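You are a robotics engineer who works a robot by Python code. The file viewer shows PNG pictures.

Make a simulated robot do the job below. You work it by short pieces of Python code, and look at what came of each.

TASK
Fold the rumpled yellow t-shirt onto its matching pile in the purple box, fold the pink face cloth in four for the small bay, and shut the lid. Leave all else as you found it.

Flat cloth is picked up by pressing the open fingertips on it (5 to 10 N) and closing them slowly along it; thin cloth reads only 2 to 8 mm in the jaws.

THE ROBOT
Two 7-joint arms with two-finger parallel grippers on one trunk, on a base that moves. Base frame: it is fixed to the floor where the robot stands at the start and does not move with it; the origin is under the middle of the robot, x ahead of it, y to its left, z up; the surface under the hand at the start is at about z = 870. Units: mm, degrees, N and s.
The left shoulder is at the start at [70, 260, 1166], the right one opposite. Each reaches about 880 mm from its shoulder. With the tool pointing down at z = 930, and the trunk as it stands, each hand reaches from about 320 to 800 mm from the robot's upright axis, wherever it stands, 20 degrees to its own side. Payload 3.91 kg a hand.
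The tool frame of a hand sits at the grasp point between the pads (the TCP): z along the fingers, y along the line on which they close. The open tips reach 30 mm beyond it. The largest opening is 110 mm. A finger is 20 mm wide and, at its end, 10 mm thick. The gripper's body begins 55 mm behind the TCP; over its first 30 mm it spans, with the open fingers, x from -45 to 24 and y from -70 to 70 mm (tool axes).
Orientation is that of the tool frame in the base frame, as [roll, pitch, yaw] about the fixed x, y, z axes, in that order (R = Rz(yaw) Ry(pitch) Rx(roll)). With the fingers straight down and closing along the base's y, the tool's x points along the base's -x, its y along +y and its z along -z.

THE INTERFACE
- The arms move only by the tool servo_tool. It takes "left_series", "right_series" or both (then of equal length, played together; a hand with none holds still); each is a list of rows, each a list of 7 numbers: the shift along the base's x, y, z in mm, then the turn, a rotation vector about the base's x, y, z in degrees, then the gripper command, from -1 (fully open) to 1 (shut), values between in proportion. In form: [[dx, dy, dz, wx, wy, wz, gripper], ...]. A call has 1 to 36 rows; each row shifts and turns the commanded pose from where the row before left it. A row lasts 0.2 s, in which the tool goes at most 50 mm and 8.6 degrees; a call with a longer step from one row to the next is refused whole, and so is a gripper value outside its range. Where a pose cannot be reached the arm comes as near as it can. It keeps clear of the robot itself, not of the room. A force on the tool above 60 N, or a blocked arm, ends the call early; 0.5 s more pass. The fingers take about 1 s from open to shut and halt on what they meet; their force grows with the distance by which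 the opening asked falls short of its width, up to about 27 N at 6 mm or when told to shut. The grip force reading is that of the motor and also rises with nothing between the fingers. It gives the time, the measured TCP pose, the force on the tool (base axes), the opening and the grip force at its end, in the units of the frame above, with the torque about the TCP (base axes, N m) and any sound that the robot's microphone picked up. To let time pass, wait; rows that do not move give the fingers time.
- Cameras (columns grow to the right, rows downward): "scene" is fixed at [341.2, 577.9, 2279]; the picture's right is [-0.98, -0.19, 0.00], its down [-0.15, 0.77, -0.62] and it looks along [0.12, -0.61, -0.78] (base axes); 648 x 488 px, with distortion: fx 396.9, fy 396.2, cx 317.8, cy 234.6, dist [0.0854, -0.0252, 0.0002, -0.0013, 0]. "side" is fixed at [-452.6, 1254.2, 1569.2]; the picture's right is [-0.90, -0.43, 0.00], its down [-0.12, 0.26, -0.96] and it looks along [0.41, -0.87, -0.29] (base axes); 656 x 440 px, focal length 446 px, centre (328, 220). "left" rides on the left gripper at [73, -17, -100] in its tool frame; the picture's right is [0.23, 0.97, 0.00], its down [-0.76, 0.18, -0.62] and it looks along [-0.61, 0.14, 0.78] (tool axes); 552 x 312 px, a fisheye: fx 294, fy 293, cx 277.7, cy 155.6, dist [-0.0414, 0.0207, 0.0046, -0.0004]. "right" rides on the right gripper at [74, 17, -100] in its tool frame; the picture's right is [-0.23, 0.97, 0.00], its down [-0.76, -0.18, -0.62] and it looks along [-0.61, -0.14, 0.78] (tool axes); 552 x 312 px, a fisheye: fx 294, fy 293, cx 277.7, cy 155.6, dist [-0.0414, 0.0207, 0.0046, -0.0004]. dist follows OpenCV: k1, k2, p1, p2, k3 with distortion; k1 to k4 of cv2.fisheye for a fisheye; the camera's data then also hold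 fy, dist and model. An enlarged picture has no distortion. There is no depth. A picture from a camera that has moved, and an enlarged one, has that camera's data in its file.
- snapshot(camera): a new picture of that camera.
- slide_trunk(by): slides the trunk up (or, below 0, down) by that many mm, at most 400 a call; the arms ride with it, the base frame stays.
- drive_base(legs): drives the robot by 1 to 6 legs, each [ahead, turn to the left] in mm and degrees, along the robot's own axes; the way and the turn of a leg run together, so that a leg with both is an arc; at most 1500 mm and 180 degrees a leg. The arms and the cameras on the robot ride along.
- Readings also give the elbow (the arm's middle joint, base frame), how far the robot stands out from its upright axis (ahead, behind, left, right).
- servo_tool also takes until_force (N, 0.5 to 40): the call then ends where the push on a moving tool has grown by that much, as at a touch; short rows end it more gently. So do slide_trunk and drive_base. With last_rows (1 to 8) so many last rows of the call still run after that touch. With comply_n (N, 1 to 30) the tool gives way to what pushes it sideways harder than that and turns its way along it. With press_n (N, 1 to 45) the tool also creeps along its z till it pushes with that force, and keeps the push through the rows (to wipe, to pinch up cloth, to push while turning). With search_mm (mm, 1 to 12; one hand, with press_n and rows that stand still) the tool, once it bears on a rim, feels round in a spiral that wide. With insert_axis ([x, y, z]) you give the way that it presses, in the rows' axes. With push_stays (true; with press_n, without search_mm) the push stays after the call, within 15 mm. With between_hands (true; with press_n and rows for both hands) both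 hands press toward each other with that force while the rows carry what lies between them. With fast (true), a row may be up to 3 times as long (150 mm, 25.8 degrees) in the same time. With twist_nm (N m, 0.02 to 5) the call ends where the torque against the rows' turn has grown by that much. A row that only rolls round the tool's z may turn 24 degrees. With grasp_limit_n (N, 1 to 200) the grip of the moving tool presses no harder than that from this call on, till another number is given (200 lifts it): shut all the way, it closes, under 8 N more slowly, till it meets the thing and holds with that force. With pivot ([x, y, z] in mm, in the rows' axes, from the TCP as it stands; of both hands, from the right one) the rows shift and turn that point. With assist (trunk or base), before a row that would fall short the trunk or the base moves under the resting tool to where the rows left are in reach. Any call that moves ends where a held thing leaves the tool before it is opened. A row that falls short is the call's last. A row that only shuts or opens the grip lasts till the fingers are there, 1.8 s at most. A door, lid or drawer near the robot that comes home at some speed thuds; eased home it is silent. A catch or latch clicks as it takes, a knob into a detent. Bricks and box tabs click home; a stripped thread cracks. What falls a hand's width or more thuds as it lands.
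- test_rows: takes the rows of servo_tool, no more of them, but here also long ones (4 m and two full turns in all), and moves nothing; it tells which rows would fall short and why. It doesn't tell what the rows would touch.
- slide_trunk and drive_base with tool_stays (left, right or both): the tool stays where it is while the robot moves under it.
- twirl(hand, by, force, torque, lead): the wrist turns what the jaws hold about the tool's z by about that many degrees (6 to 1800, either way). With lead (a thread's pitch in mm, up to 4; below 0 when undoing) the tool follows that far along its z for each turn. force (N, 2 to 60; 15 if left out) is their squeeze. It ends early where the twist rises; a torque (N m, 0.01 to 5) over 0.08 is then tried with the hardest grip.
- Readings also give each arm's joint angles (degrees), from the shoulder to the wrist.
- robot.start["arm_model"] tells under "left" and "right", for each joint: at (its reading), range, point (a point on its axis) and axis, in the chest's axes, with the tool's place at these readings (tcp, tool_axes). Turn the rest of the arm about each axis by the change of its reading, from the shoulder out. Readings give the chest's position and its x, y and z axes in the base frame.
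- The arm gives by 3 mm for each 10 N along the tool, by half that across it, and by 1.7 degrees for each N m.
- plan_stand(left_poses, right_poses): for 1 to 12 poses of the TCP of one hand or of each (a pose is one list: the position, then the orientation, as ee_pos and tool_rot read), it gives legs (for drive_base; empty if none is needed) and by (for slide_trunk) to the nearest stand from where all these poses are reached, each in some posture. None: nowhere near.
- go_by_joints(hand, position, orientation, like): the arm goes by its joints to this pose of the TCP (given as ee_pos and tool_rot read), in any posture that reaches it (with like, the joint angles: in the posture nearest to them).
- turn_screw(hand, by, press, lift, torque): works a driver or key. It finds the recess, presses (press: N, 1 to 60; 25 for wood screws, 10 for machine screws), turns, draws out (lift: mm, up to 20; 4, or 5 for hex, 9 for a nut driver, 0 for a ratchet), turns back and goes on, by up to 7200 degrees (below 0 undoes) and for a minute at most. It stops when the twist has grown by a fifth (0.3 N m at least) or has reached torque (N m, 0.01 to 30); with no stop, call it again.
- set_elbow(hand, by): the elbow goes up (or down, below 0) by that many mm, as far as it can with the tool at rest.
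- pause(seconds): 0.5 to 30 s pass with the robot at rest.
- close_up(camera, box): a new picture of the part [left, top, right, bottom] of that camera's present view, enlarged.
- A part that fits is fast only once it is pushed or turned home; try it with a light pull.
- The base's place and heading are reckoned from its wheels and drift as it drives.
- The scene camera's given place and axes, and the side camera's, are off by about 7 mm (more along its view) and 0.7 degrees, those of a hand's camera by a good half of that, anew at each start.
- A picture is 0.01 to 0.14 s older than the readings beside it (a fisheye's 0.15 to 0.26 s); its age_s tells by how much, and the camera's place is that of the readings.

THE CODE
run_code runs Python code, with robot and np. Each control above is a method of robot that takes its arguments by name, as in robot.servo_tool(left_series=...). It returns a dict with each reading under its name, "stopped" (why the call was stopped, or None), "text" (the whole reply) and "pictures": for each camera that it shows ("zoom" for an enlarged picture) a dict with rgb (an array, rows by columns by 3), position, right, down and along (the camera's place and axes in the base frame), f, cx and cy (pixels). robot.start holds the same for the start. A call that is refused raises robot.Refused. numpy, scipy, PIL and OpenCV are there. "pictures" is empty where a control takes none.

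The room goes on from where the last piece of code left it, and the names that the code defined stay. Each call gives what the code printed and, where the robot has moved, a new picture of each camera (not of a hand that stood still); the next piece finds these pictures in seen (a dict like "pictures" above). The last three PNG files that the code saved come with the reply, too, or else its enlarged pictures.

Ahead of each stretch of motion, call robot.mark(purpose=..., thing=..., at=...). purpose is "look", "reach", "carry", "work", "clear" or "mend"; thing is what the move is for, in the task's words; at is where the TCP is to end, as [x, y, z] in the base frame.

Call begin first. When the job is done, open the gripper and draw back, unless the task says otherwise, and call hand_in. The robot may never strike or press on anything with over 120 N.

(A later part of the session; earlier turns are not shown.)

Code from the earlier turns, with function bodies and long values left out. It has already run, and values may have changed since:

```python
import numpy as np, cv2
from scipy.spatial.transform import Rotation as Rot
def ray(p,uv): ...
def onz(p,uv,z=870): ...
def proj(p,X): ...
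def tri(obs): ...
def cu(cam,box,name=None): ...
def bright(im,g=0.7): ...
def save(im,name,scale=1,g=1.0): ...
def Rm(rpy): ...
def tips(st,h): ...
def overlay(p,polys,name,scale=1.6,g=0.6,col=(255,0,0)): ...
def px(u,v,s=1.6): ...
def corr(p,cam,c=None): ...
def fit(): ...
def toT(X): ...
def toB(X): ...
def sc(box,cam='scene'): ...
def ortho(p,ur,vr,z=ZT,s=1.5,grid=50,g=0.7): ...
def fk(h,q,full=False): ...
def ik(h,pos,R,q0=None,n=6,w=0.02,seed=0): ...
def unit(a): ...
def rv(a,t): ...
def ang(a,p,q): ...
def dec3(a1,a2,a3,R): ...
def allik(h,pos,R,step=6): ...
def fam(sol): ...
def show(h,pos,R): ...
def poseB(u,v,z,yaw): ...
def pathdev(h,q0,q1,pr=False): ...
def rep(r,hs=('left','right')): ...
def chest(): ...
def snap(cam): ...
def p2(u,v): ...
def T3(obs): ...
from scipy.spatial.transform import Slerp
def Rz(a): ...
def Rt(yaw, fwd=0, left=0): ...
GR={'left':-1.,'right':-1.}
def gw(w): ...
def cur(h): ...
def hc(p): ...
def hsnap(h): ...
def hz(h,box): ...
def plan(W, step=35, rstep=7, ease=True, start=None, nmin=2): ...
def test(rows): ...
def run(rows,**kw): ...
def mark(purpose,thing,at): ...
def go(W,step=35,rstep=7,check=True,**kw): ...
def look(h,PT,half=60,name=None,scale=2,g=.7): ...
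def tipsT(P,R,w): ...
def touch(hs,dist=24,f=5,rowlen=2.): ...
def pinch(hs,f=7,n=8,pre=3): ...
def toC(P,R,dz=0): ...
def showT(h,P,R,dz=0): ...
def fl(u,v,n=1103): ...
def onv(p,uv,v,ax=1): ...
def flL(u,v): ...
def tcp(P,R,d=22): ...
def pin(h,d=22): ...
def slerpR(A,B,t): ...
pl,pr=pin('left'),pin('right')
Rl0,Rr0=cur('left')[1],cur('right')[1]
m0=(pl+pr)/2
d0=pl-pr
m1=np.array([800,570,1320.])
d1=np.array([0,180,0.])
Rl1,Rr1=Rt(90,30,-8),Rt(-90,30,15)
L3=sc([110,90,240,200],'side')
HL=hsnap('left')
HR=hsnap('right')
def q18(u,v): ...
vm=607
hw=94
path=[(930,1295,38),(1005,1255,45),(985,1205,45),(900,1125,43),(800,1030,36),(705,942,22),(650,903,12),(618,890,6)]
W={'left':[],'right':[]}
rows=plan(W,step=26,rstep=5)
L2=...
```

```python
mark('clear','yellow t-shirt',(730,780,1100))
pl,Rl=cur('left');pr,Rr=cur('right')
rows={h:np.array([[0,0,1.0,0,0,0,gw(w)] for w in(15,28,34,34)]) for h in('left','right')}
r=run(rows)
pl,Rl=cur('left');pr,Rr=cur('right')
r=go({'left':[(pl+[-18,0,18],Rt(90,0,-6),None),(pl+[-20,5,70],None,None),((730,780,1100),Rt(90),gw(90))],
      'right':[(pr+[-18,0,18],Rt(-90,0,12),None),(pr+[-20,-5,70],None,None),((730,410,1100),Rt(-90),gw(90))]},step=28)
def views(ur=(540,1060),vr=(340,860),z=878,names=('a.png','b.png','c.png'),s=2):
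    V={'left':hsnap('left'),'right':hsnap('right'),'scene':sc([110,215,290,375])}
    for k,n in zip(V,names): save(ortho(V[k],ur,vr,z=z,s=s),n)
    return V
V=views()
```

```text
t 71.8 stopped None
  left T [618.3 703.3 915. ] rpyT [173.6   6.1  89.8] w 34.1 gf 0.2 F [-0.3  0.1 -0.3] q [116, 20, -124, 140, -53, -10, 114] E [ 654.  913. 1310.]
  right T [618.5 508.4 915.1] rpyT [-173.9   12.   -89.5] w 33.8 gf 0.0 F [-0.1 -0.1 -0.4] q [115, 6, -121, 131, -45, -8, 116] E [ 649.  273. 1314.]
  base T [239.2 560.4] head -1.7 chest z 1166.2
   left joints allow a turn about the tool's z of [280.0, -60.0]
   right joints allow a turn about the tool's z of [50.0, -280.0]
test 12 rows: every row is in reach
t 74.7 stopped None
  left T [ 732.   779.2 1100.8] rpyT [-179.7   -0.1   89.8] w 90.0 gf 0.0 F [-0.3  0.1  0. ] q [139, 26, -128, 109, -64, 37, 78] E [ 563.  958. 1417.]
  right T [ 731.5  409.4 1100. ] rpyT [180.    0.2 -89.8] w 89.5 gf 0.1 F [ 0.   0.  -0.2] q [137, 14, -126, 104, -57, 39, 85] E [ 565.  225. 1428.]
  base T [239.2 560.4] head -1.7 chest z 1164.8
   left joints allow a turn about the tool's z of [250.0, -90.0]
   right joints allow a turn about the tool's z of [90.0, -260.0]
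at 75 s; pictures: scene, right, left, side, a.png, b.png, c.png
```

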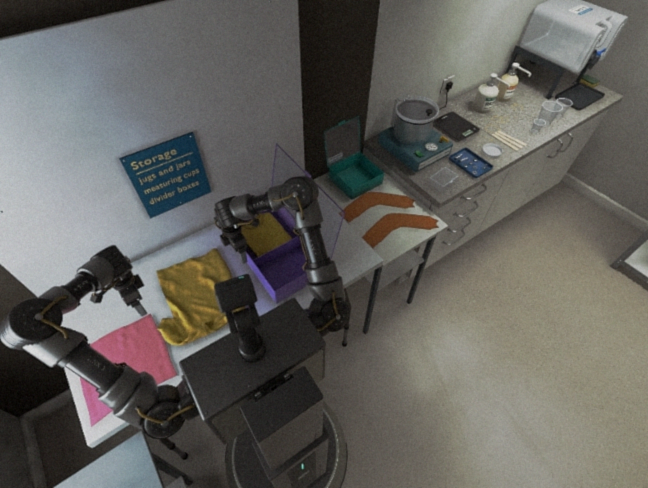

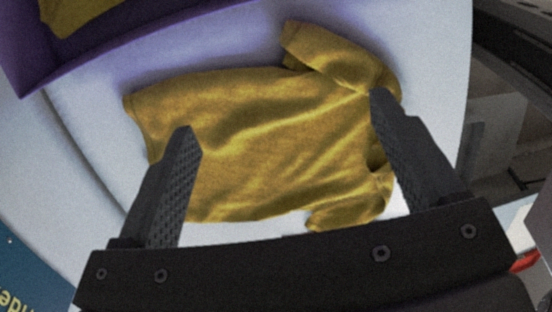

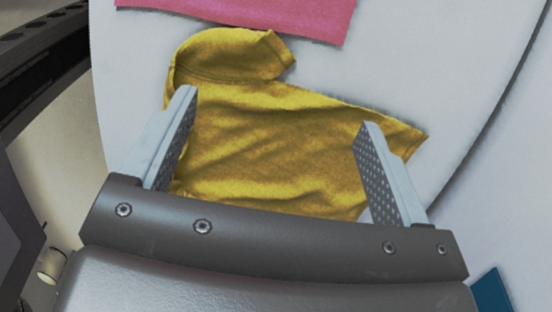

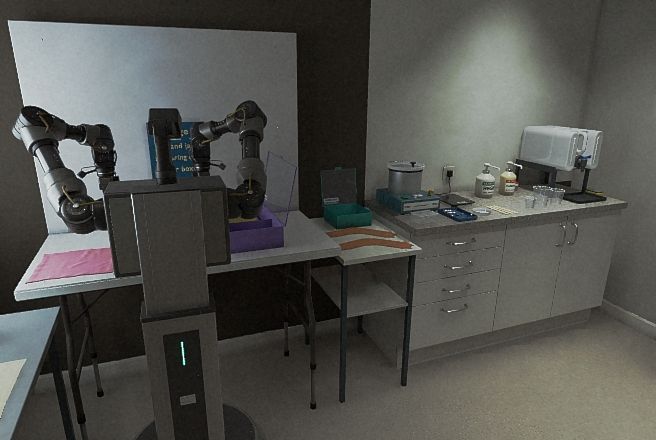

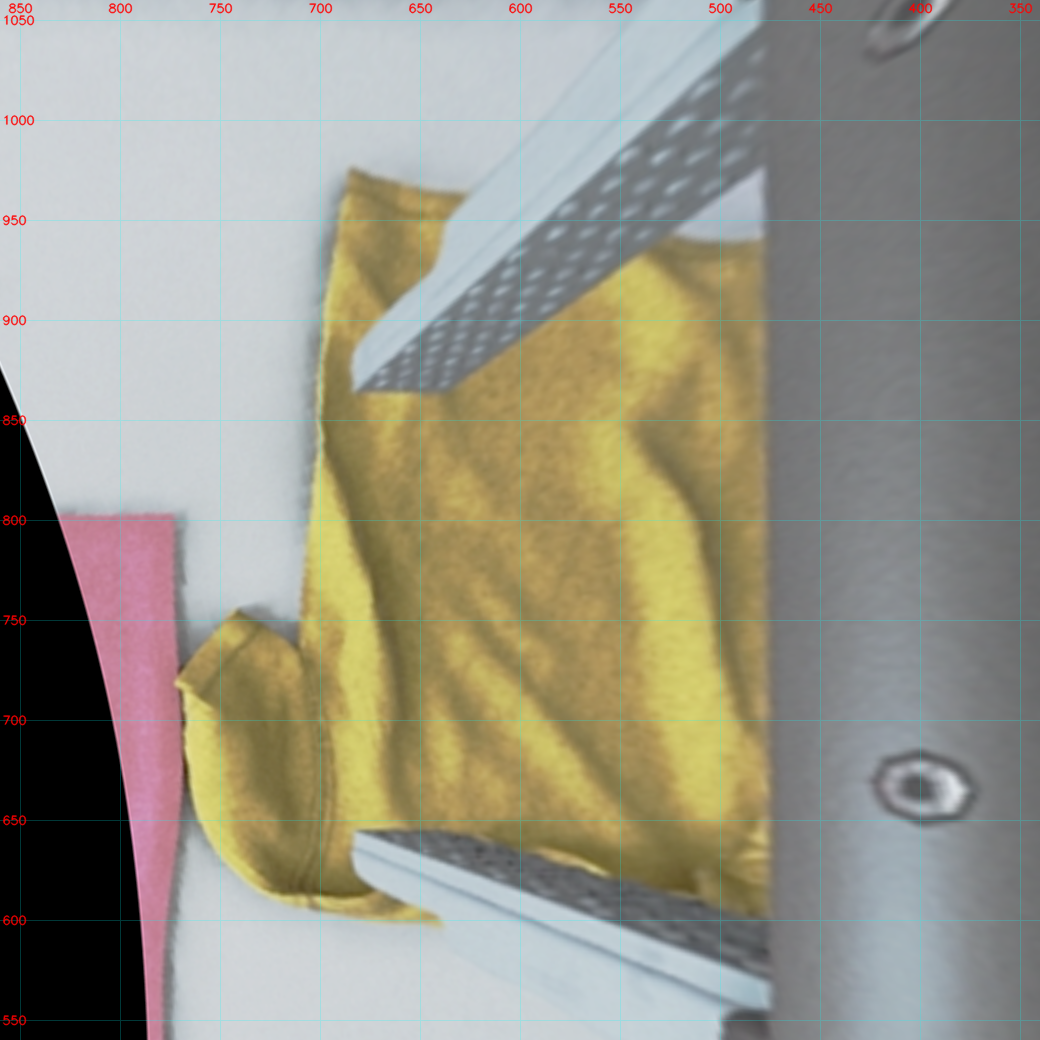

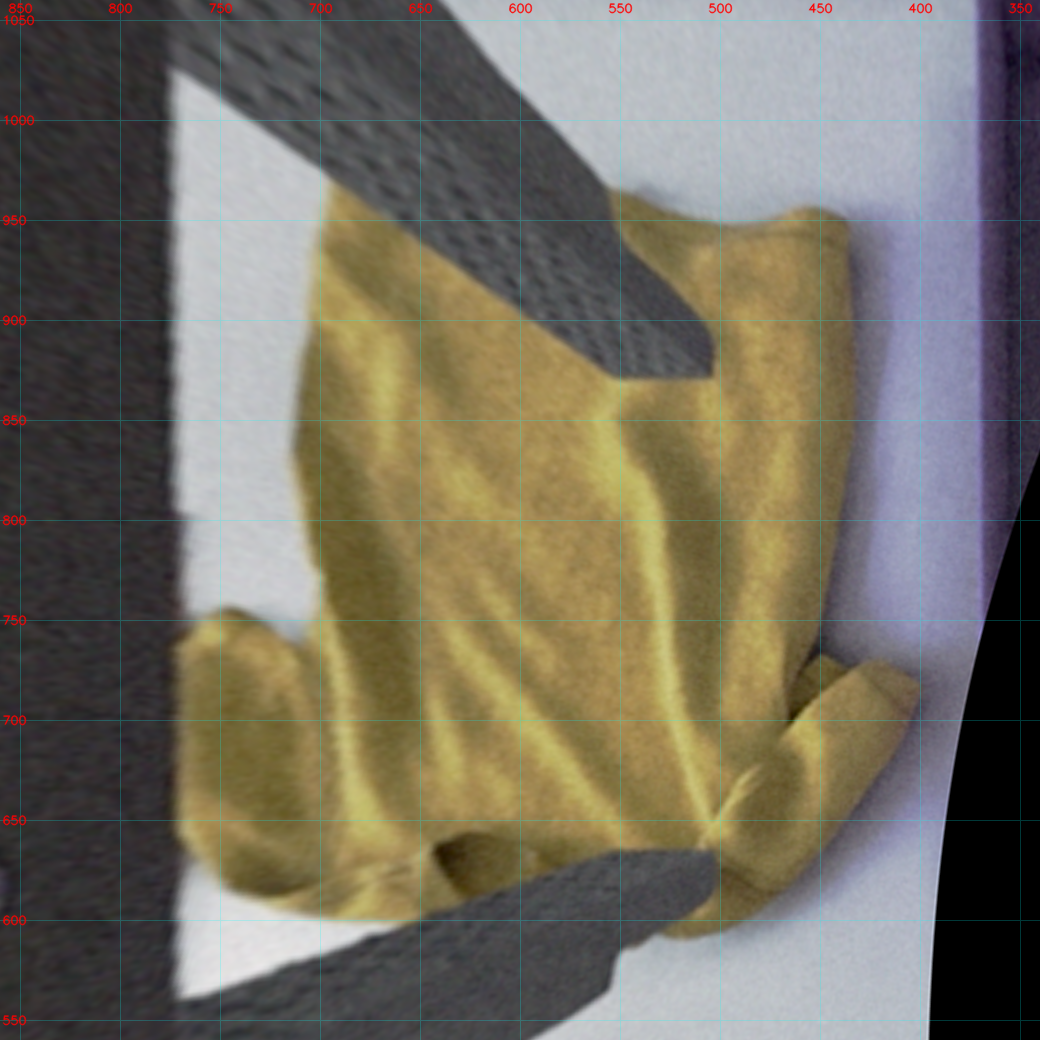

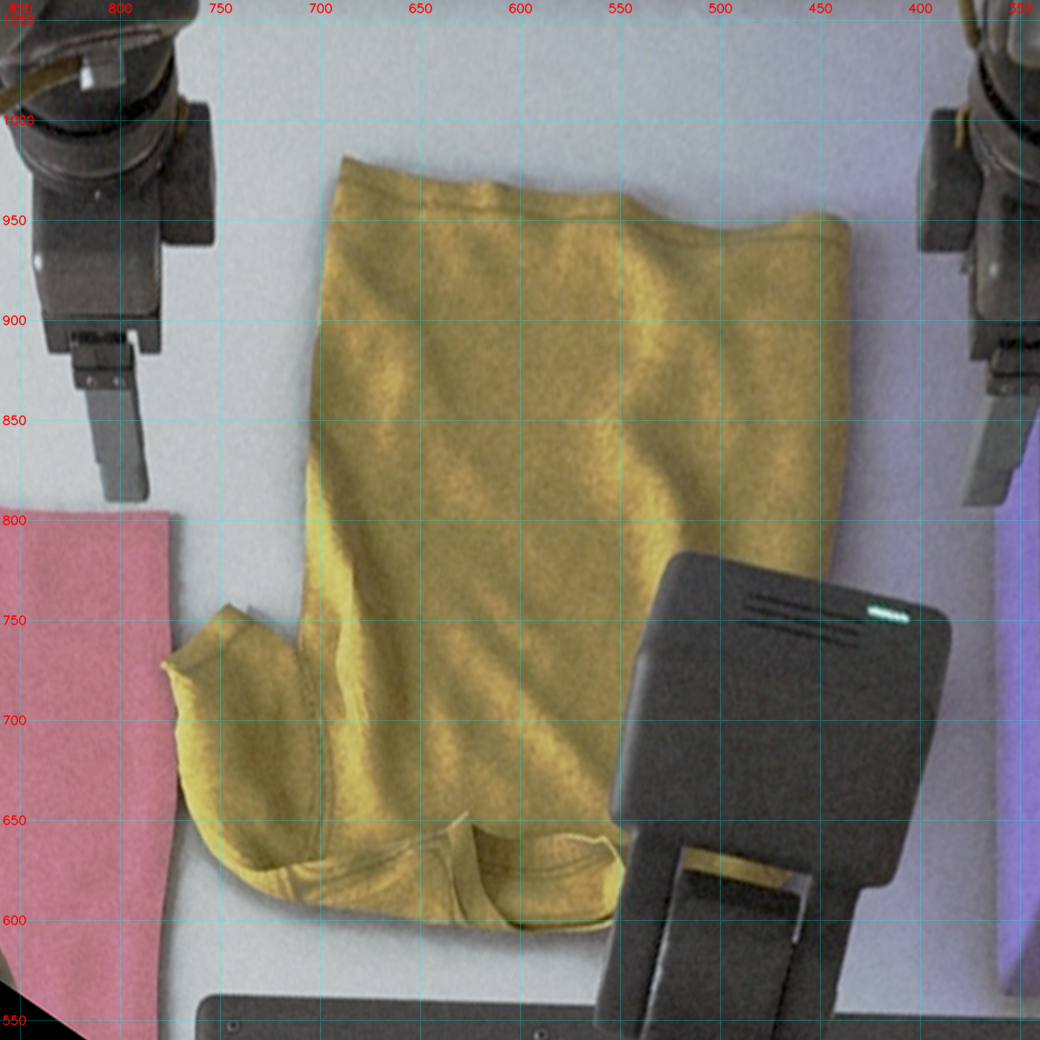

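```python
M1=hz('right',[260,5,420,165]);save(M1['rgb'],'a.png',2,.6)
M2=sc([150,295,235,355]);save(M2['rgb'],'b.png',1.8,.7)
M3=hz('right',[100,50,240,190]);save(M3['rgb'],'c.png',2,.6)
```

```text
at 75 s; pictures: a.png, b.png, c.png
```

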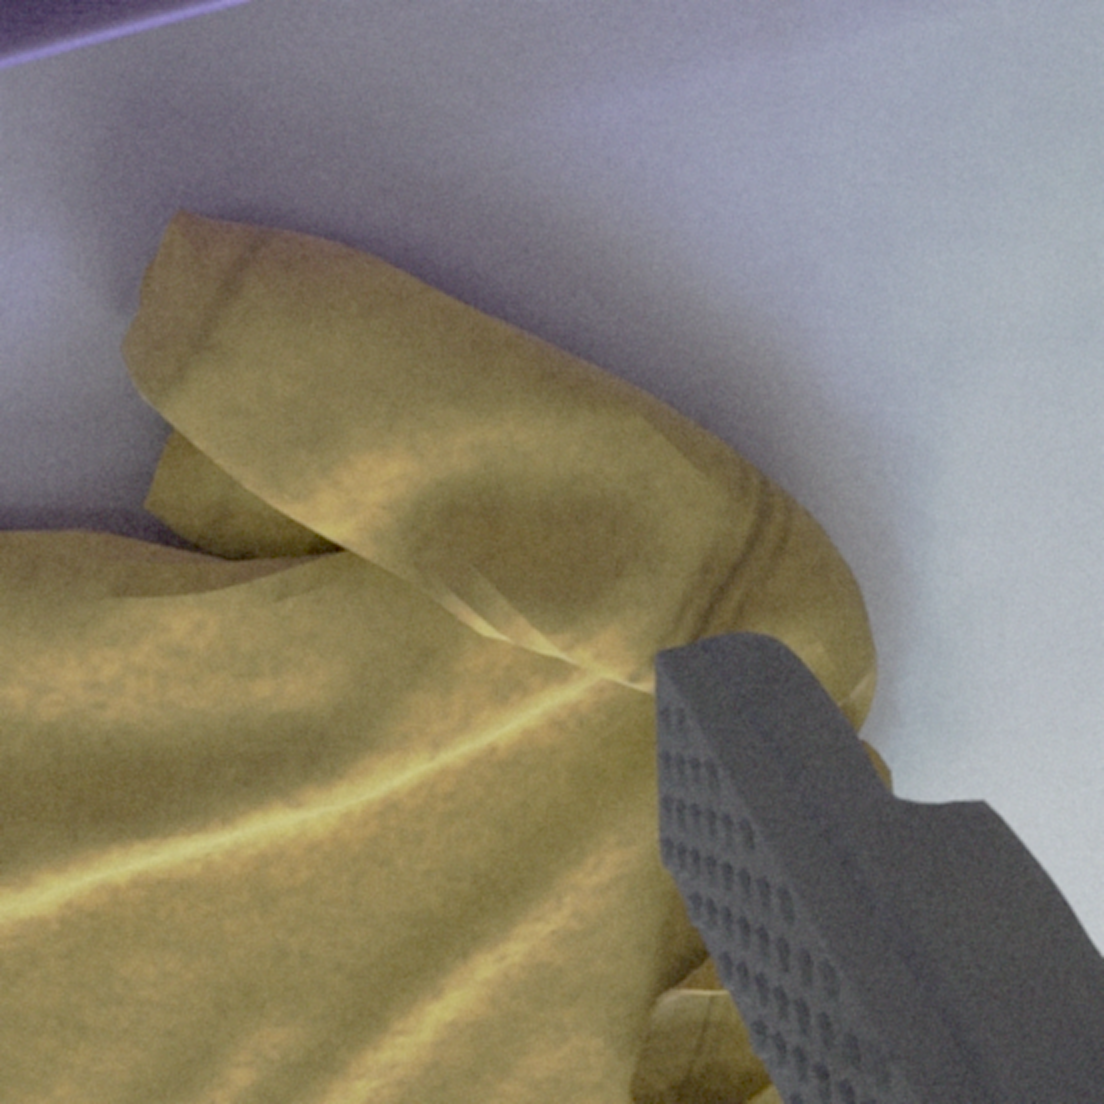

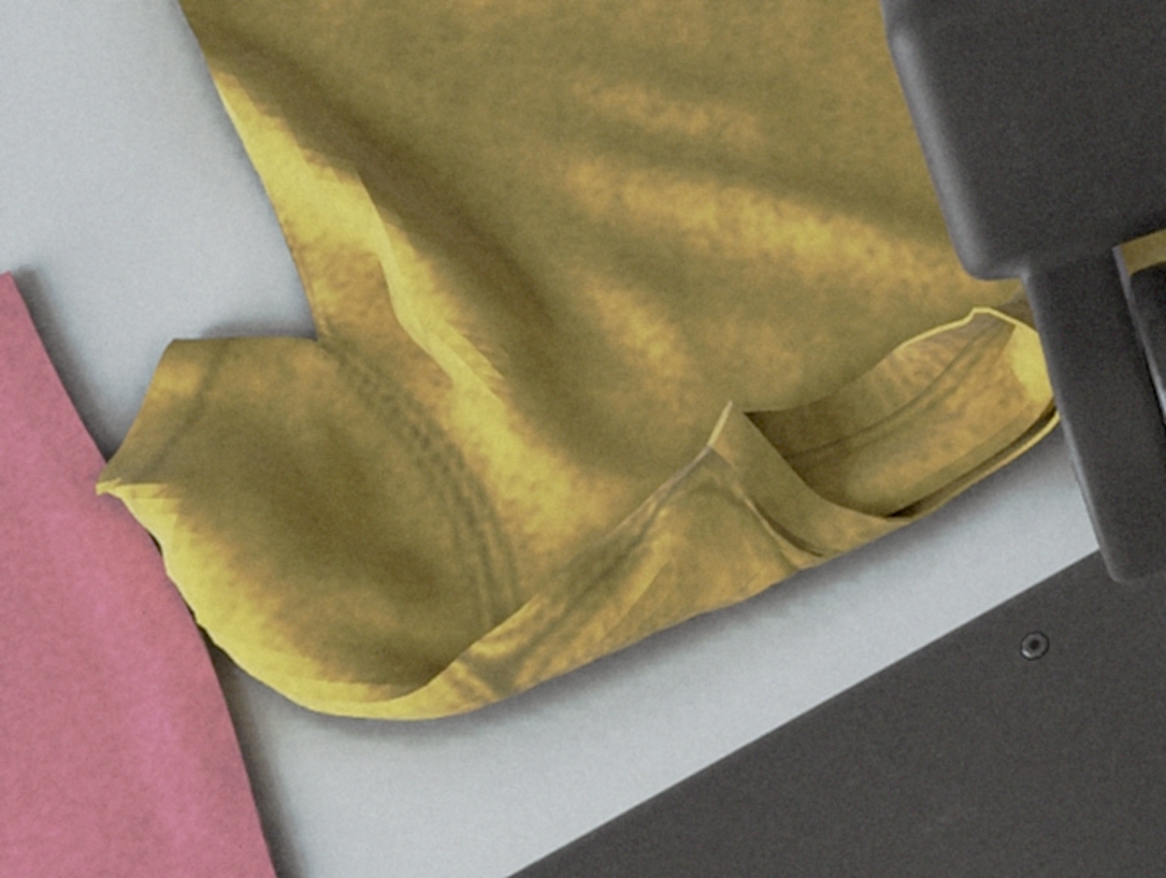

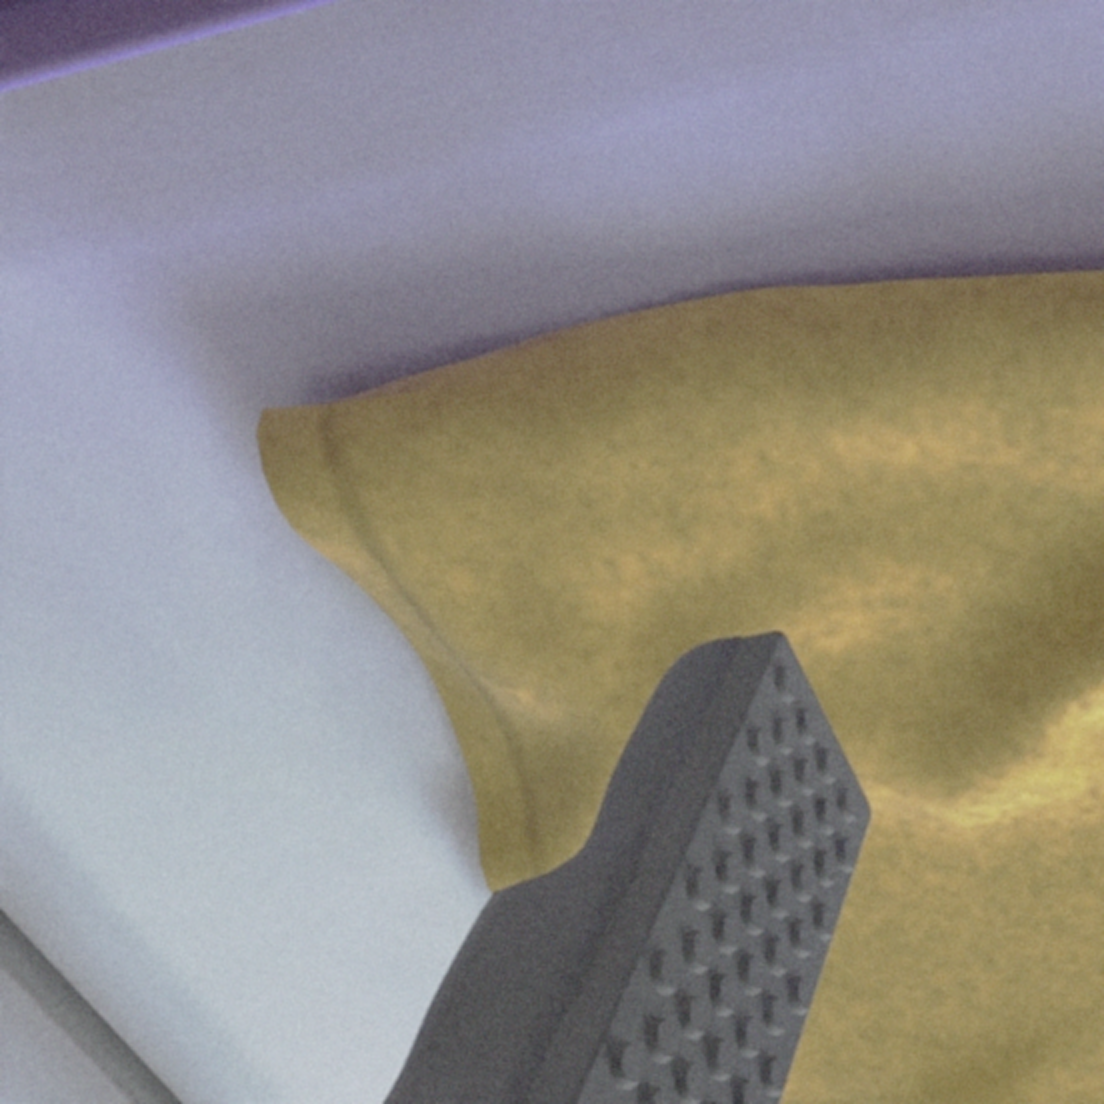

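```python
M4=hz('left',[160,0,310,130]);save(M4['rgb'],'a.png',2,.9)
print('neckL',T3([(M2,q18(730,402)),(V['right'],(366,166))]))
print(toT(onz(M1,[p2(180,212),p2(340,240),p2(620,380),p2(760,470),p2(125,350),p2(145,505)],878)))
print(toT(onz(M1,[p2(180,212),p2(340,240),p2(620,380),p2(760,470),p2(125,350),p2(145,505)],900)))
print(toT(M1['position']))
```

```text
neckL (array([647.3, 625.3, 885.1]), [2.3, 2.3])
[[715.2 399.6 878. ]
 [688.1 410.4 878. ]
 [640.1 446.  878. ]
 [614.1 469.2 878. ]
 [729.7 420.3 878. ]
 [732.2 449.7 878. ]]
[[714.9 395.  900. ]
 [689.7 405.  900. ]
 [645.  438.3 900. ]
 [620.8 459.9 900. ]
 [728.5 414.3 900. ]
 [730.8 441.7 900. ]]
[ 711.5  332.7 1198.8]
at 75 s; pictures: a.png
```

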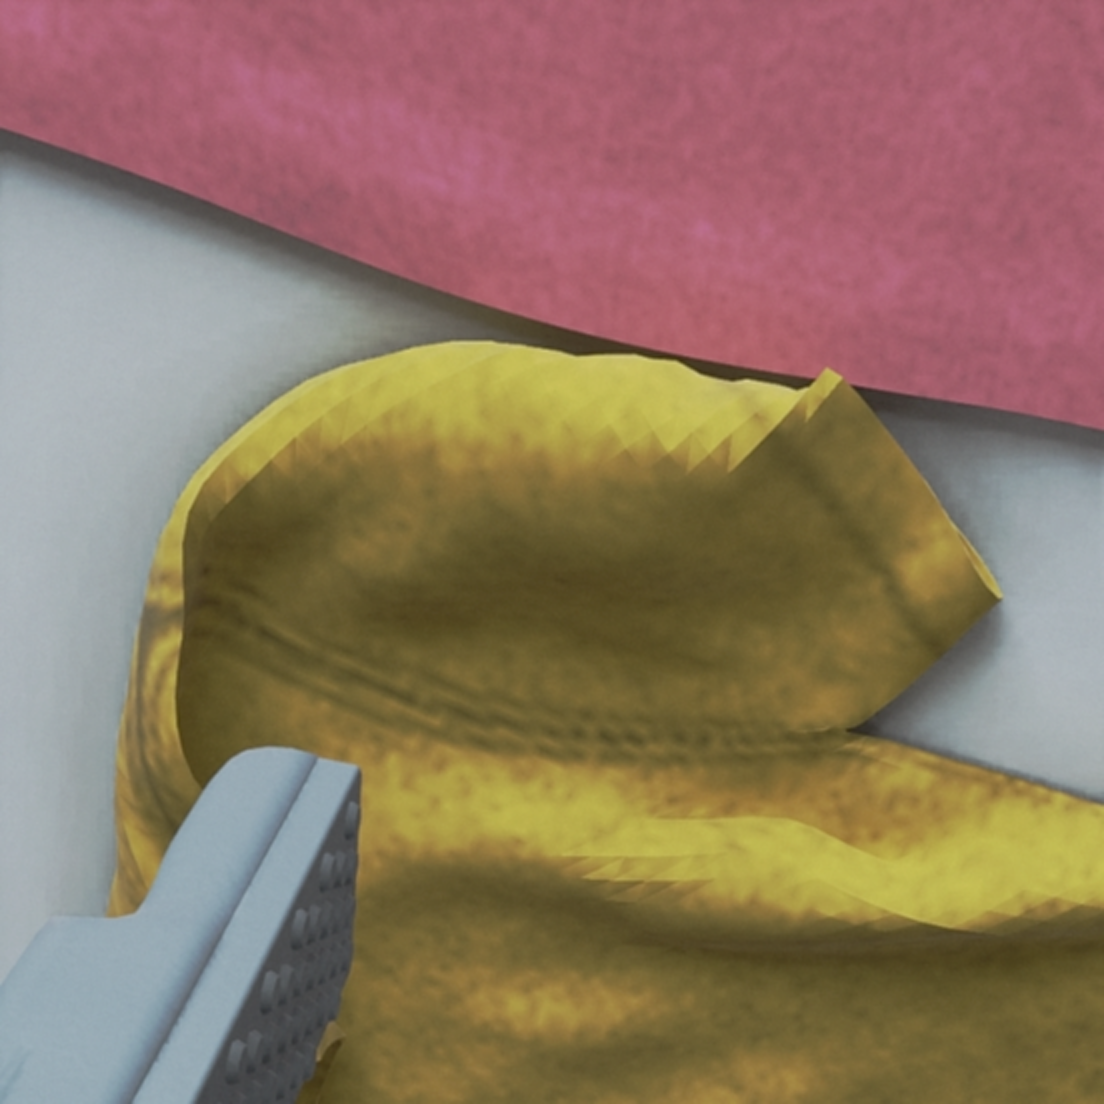

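```python
print('cuffL top',T3([(M2,q18(98,488)),(M4,p2(830,369))]))
print('cuffL low',T3([(M2,q18(175,340)),(M4,p2(1002,597))]))
print('armpitL',T3([(M2,q18(320,340)),(M4,p2(855,732))]))
print('shoulderL',T3([(M2,q18(452,664)),(M4,p2(180,600))]))
print('ridge',T3([(M2,q18(165,560)),(M4,p2(630,425))]),T3([(M2,q18(300,690)),(M4,p2(330,420))]))
print('edge',toT(onz(M4,[p2(810,388),p2(640,355),p2(480,342),p2(300,385)],880)))
rows=plan({'left':[((690,765,1000),Rt(5),gw(50))],'right':[((690,425,1000),Rt(-32,0,-18),gw(50))]});test(rows)
```

```text
cuffL top (array([718.6, 776.6, 892.7]), [0.9, 0.9])
cuffL low (array([755.9, 744. , 882.3]), [1.2, 1.2])
armpitL (array([736.3, 711.3, 877.6]), [1.1, 1.1])
shoulderL (array([617.1, 717. , 894.7]), [1.8, 1.8])
ridge (array([687.4, 765.9, 898. ]), [4.4, 4.4]) (array([638.5, 751.6, 886.5]), [3.6, 3.6])
edge [[716.6 769.  880. ]
 [688.2 767.8 880. ]
 [662.2 763.9 880. ]
 [633.4 750.5 880. ]]
test 14 rows: every row is in reach
at 75 s; pictures: scene, side
```

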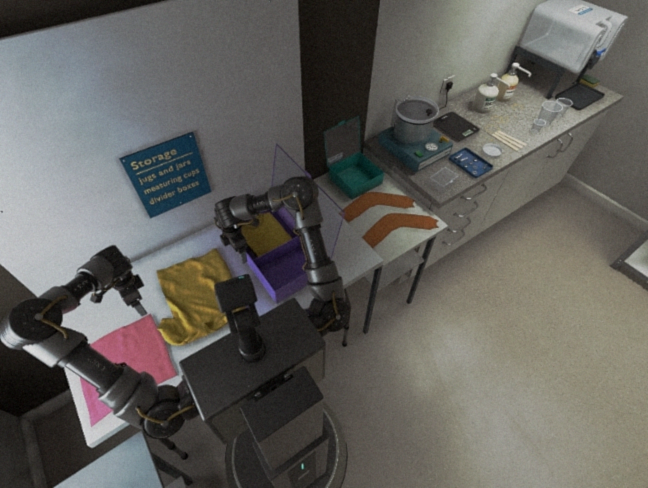

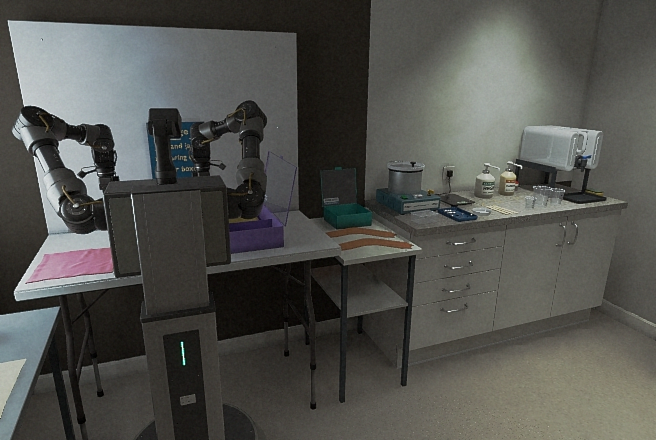

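```python
def boxpts(x,y,z,n=5):
    return np.array(np.meshgrid(np.linspace(*x,n),np.linspace(*y,n),np.linspace(*z,n))).reshape(3,-1).T
def handpts(h,w):
    cy=-17 if h=='left' else 17
    return {'fing':np.r_[boxpts((-10,10),(w/2,w/2+10),(10,30),3),boxpts((-10,10),(-w/2-10,-w/2),(10,30),3),boxpts((-12,12),(w/2,w/2+16),(-55,10),4),boxpts((-12,12),(-w/2-16,-w/2),(-55,10),4)],
     'body':np.r_[boxpts((-45,24),(-70,70),(-85,-55),8),boxpts((-35,35),(-70,70),(-115,-85),6),boxpts((-65,-30),(-25,25),(-135,-85),4),boxpts((-45,45),(-45,45),(-240,-115),5)],
     'cam':boxpts((62,100),(cy-20,cy+20),(-130,-90),3)}
def dbox(X,lo,hi):
    d=np.maximum(np.array(lo)-X,X-np.array(hi)); return np.linalg.norm(np.maximum(d,0),axis=1)+np.minimum(d.max(1),0)
LIDA=[104.]
def env(X):
    o={'left':dbox(X,(566,355,869),(1026,360,968)),'right':dbox(X,(566,106,869),(1026,111,968)),'near':dbox(X,(566,106,869),(571,360,968)),'far':dbox(X,(1021,106,869),(1026,360,968)),
       'div':dbox(X,(749,106,869),(754,360,950)),'board':1088-X[:,0],'table':dbox(X,(481,-115,820),(1083,1086,869))}
    a=np.radians(LIDA[0]);Y=X-[0,105,969];Y=np.c_[Y[:,0],Y[:,1]*np.cos(a)+Y[:,2]*np.sin(a),-Y[:,1]*np.sin(a)+Y[:,2]*np.cos(a)]
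    o['lid']=dbox(Y,(564,0,-6),(1028,270,6)); return o
def clear(rows,thr=15):
    for h,(X,Q) in plan.traj.items():
        best={}
        G=np.r_[GR[h],rows[h][:,6]]
        for i in range(len(X)):
            for k,P in handpts(h,(1-G[i])*55).items():
                for e,d in env(X[i]+Q[i].apply(P)).items():
                    m=d.min()
                    if m<thr and m<best.get((k,e),(99,))[0]: best[(k,e)]=(round(float(m),1),i)
        print(' clearance',h,best)
rows=plan({'left':[((700,762,985),Rt(0),gw(44))],'right':[((696,435,985),Rt(-30,0,-18),gw(50))]},step=28);clear(rows)
mark('reach','yellow t-shirt',(700,762,985))
r=run(rows)
N1=look('left',(690,755,885),85,'a.png',g=.9);N2=look('right',(690,425,885),85,'b.png',g=.55)
save(hsnap('right')['rgb'],'c.png',2,.6)
```

```text
clearance left {}
 clearance right {}
t 78.2 stopped None
  left T [703.2 762.3 984.9] rpyT [180.    0.1   0.3] w 45.1 gf 0.0 F [-0.2 -0.1 -0.2] q [125, 27, -125, 121, -60, 18, 0] E [ 615.  962. 1350.]
  right T [699.7 435.6 984.1] rpyT [163.9  -8.9 -28.5] w 49.7 gf 0.0 F [ 0.5 -0.4 -0.1] q [127, -3, -129, 108, -61, 28, 38] E [ 614.  336. 1378.]
  base T [239.2 560.4] head -1.7 chest z 1165.7
   left joints allow a turn about the tool's z of [170.0, -170.0]
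   right joints allow a turn about the tool's z of [130.0, -210.0]
at 78 s; pictures: scene, right, left, side, a.png, b.png, c.png
```

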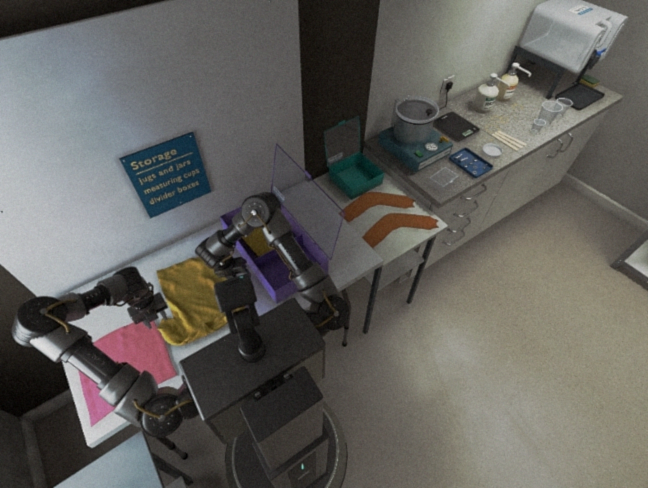

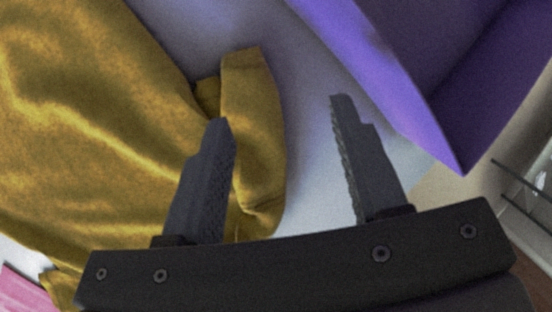

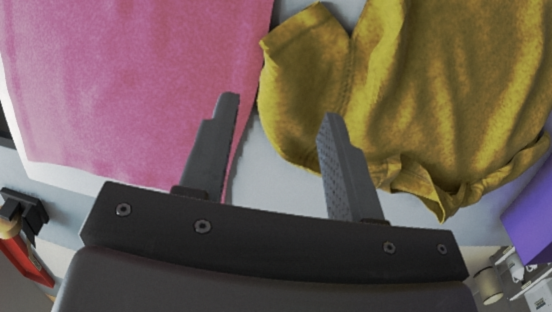

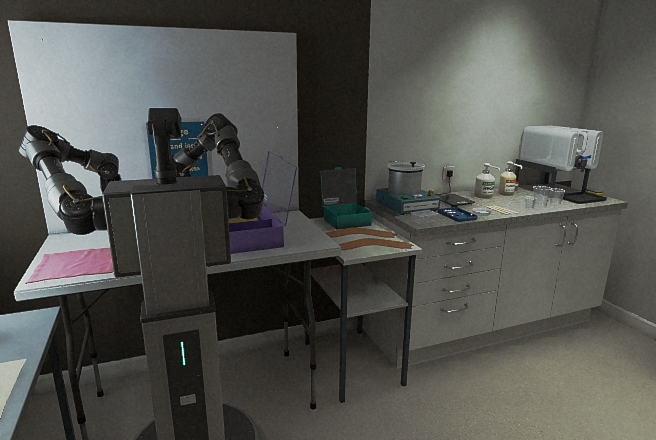

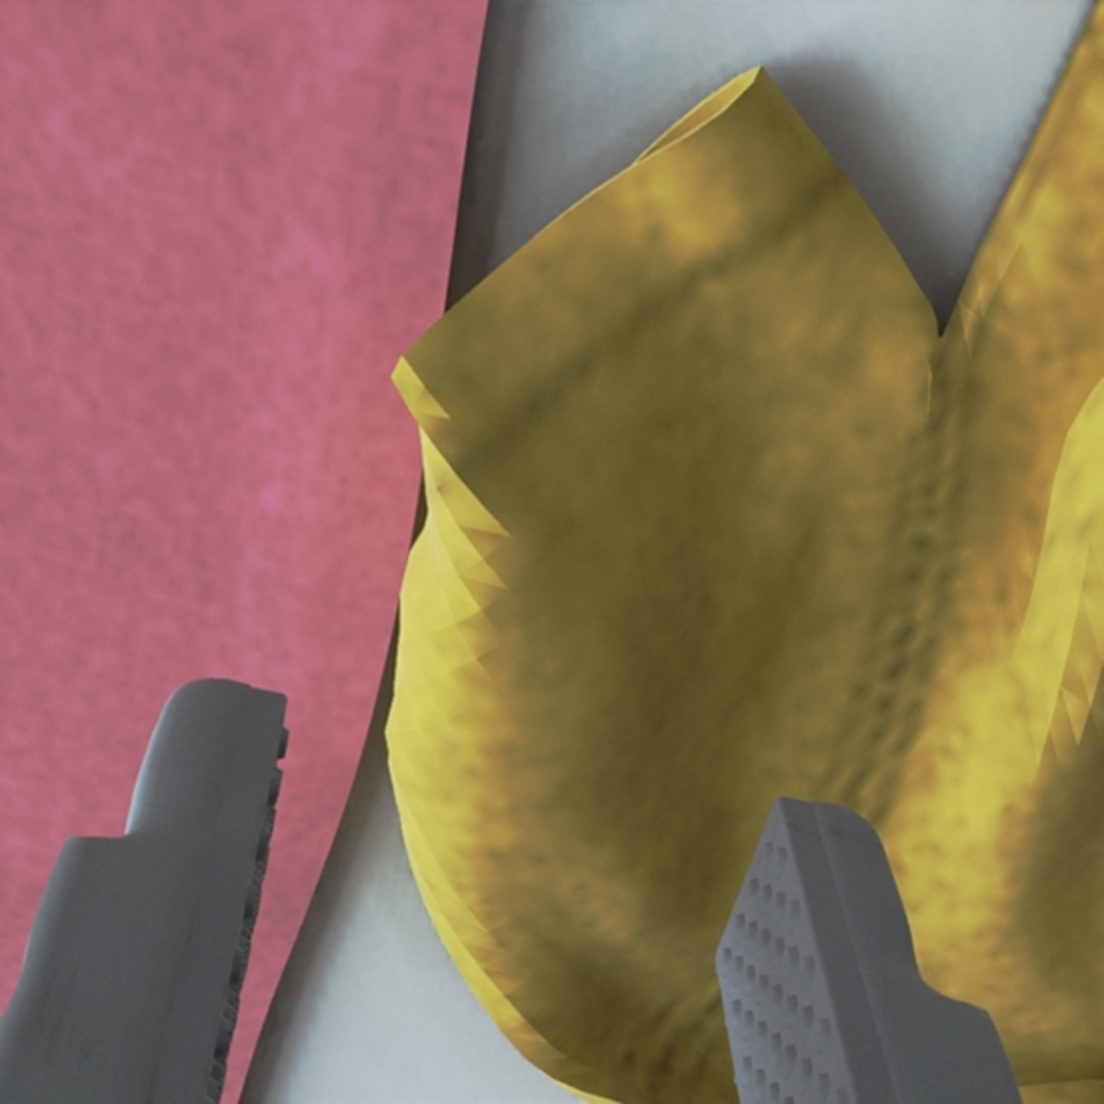

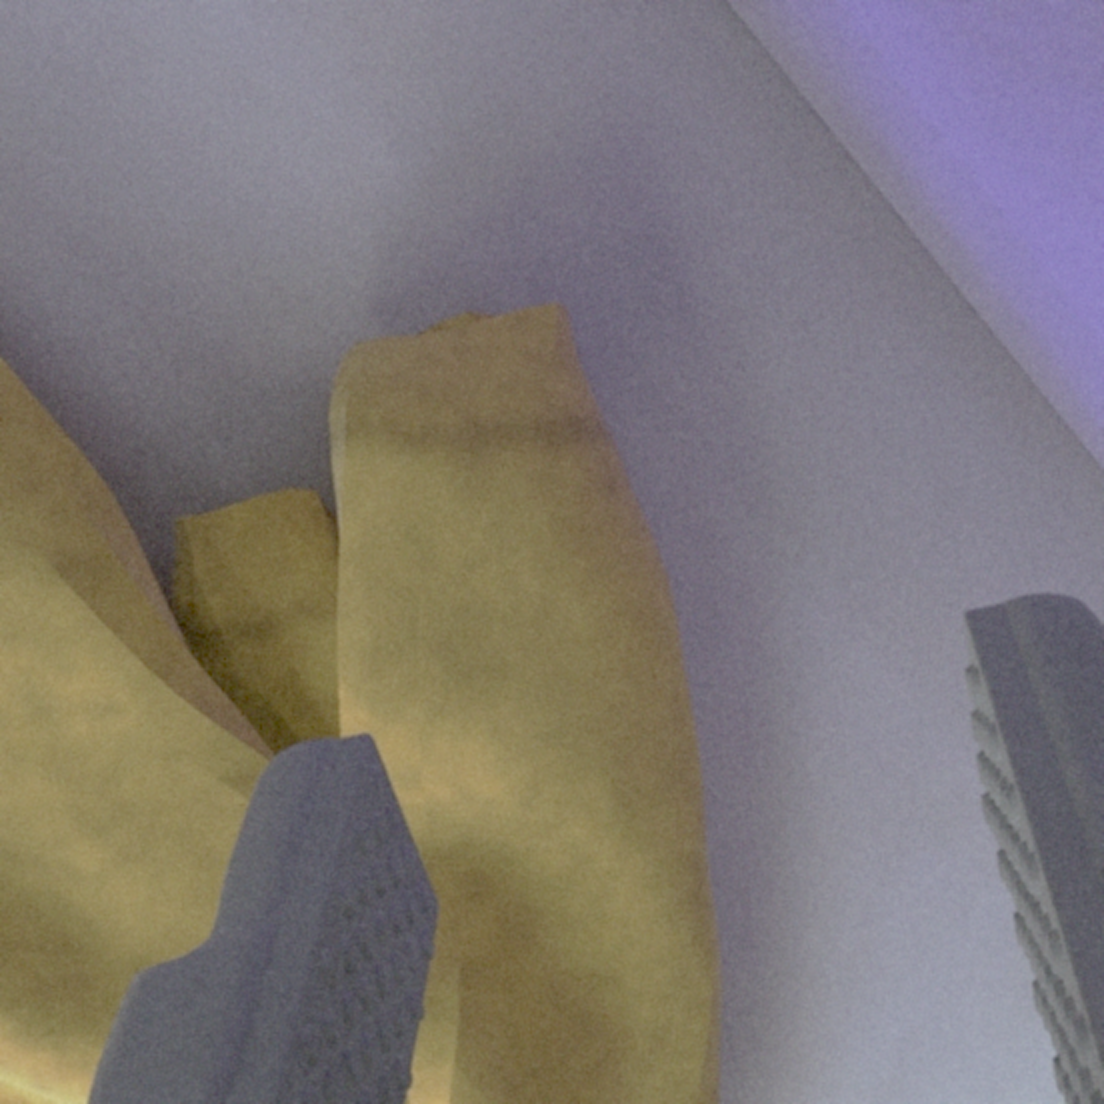

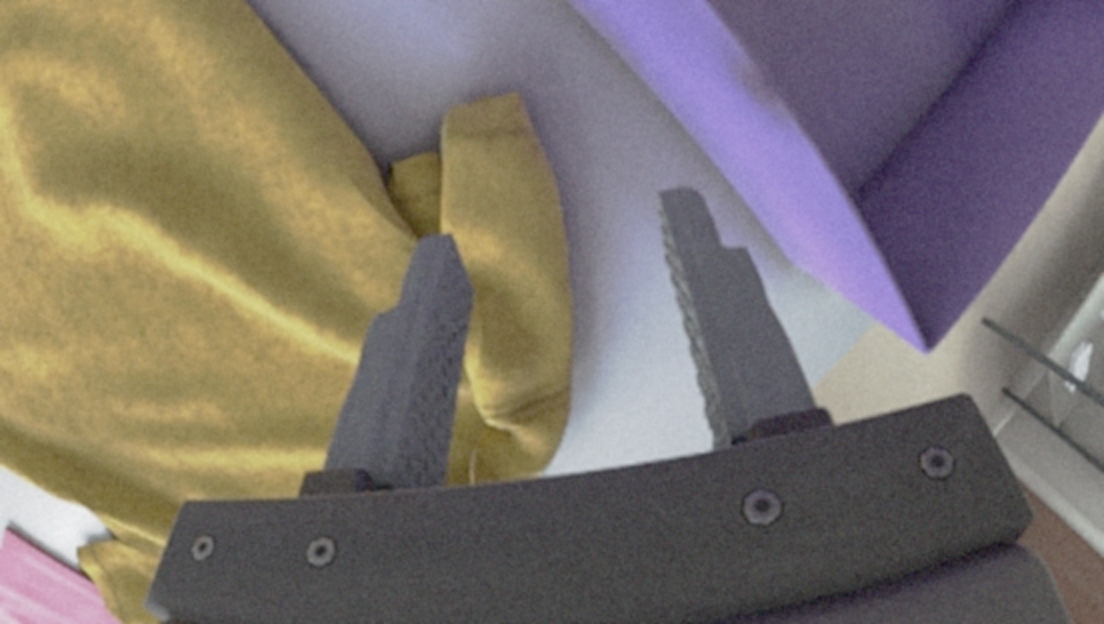

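```python
print('outer',T3([(M1,p2(180,212)),(N2,p2(563,305))]))
print('inner',T3([(M1,p2(123,350)),(N2,p2(345,355))]))
print('under',T3([(M1,p2(145,505)),(N2,p2(177,520))]))
print('stitch out',T3([(M1,p2(268,232)),(N2,p2(605,430))]),'in',T3([(M1,p2(158,405)),(N2,p2(335,440))]))
print('L top',T3([(M4,p2(830,369)),(N1,p2(400,358))]),T3([(M4,p2(727,470)),(N1,p2(508,533))]))
N3=look('left',(625,540,895),75,'c.png',g=.7)
RgL=Rt(0);PgL=tcp((697,763,881),RgL,30)
RgR=Rt(-35,0,-15);PgR=tcp((700,420,884),RgR,30)
overlay(N1,tipsT(PgL,RgL,42),'a.png',2,.9);overlay(N2,tipsT(PgR,RgR,46),'b.png',2,.55);
```

```text
outer (array([715.4, 399.5, 877.6]), [0.3, 0.3])
inner (array([730.3, 422.4, 870.6]), [0.3, 0.3])
under (array([732.4, 452. , 872.3]), [0.3, 0.3])
stitch out (array([700.7, 406.4, 876.2]), [0.4, 0.4]) in (array([725.6, 430.4, 881.3]), [0.0, 0.0])
L top (array([719.1, 778.6, 901.9]), [0.5, 0.5]) (array([706.4, 763.3, 911.4]), [0.7, 0.7])
at 78 s; pictures: c.png, a.png, b.png
```

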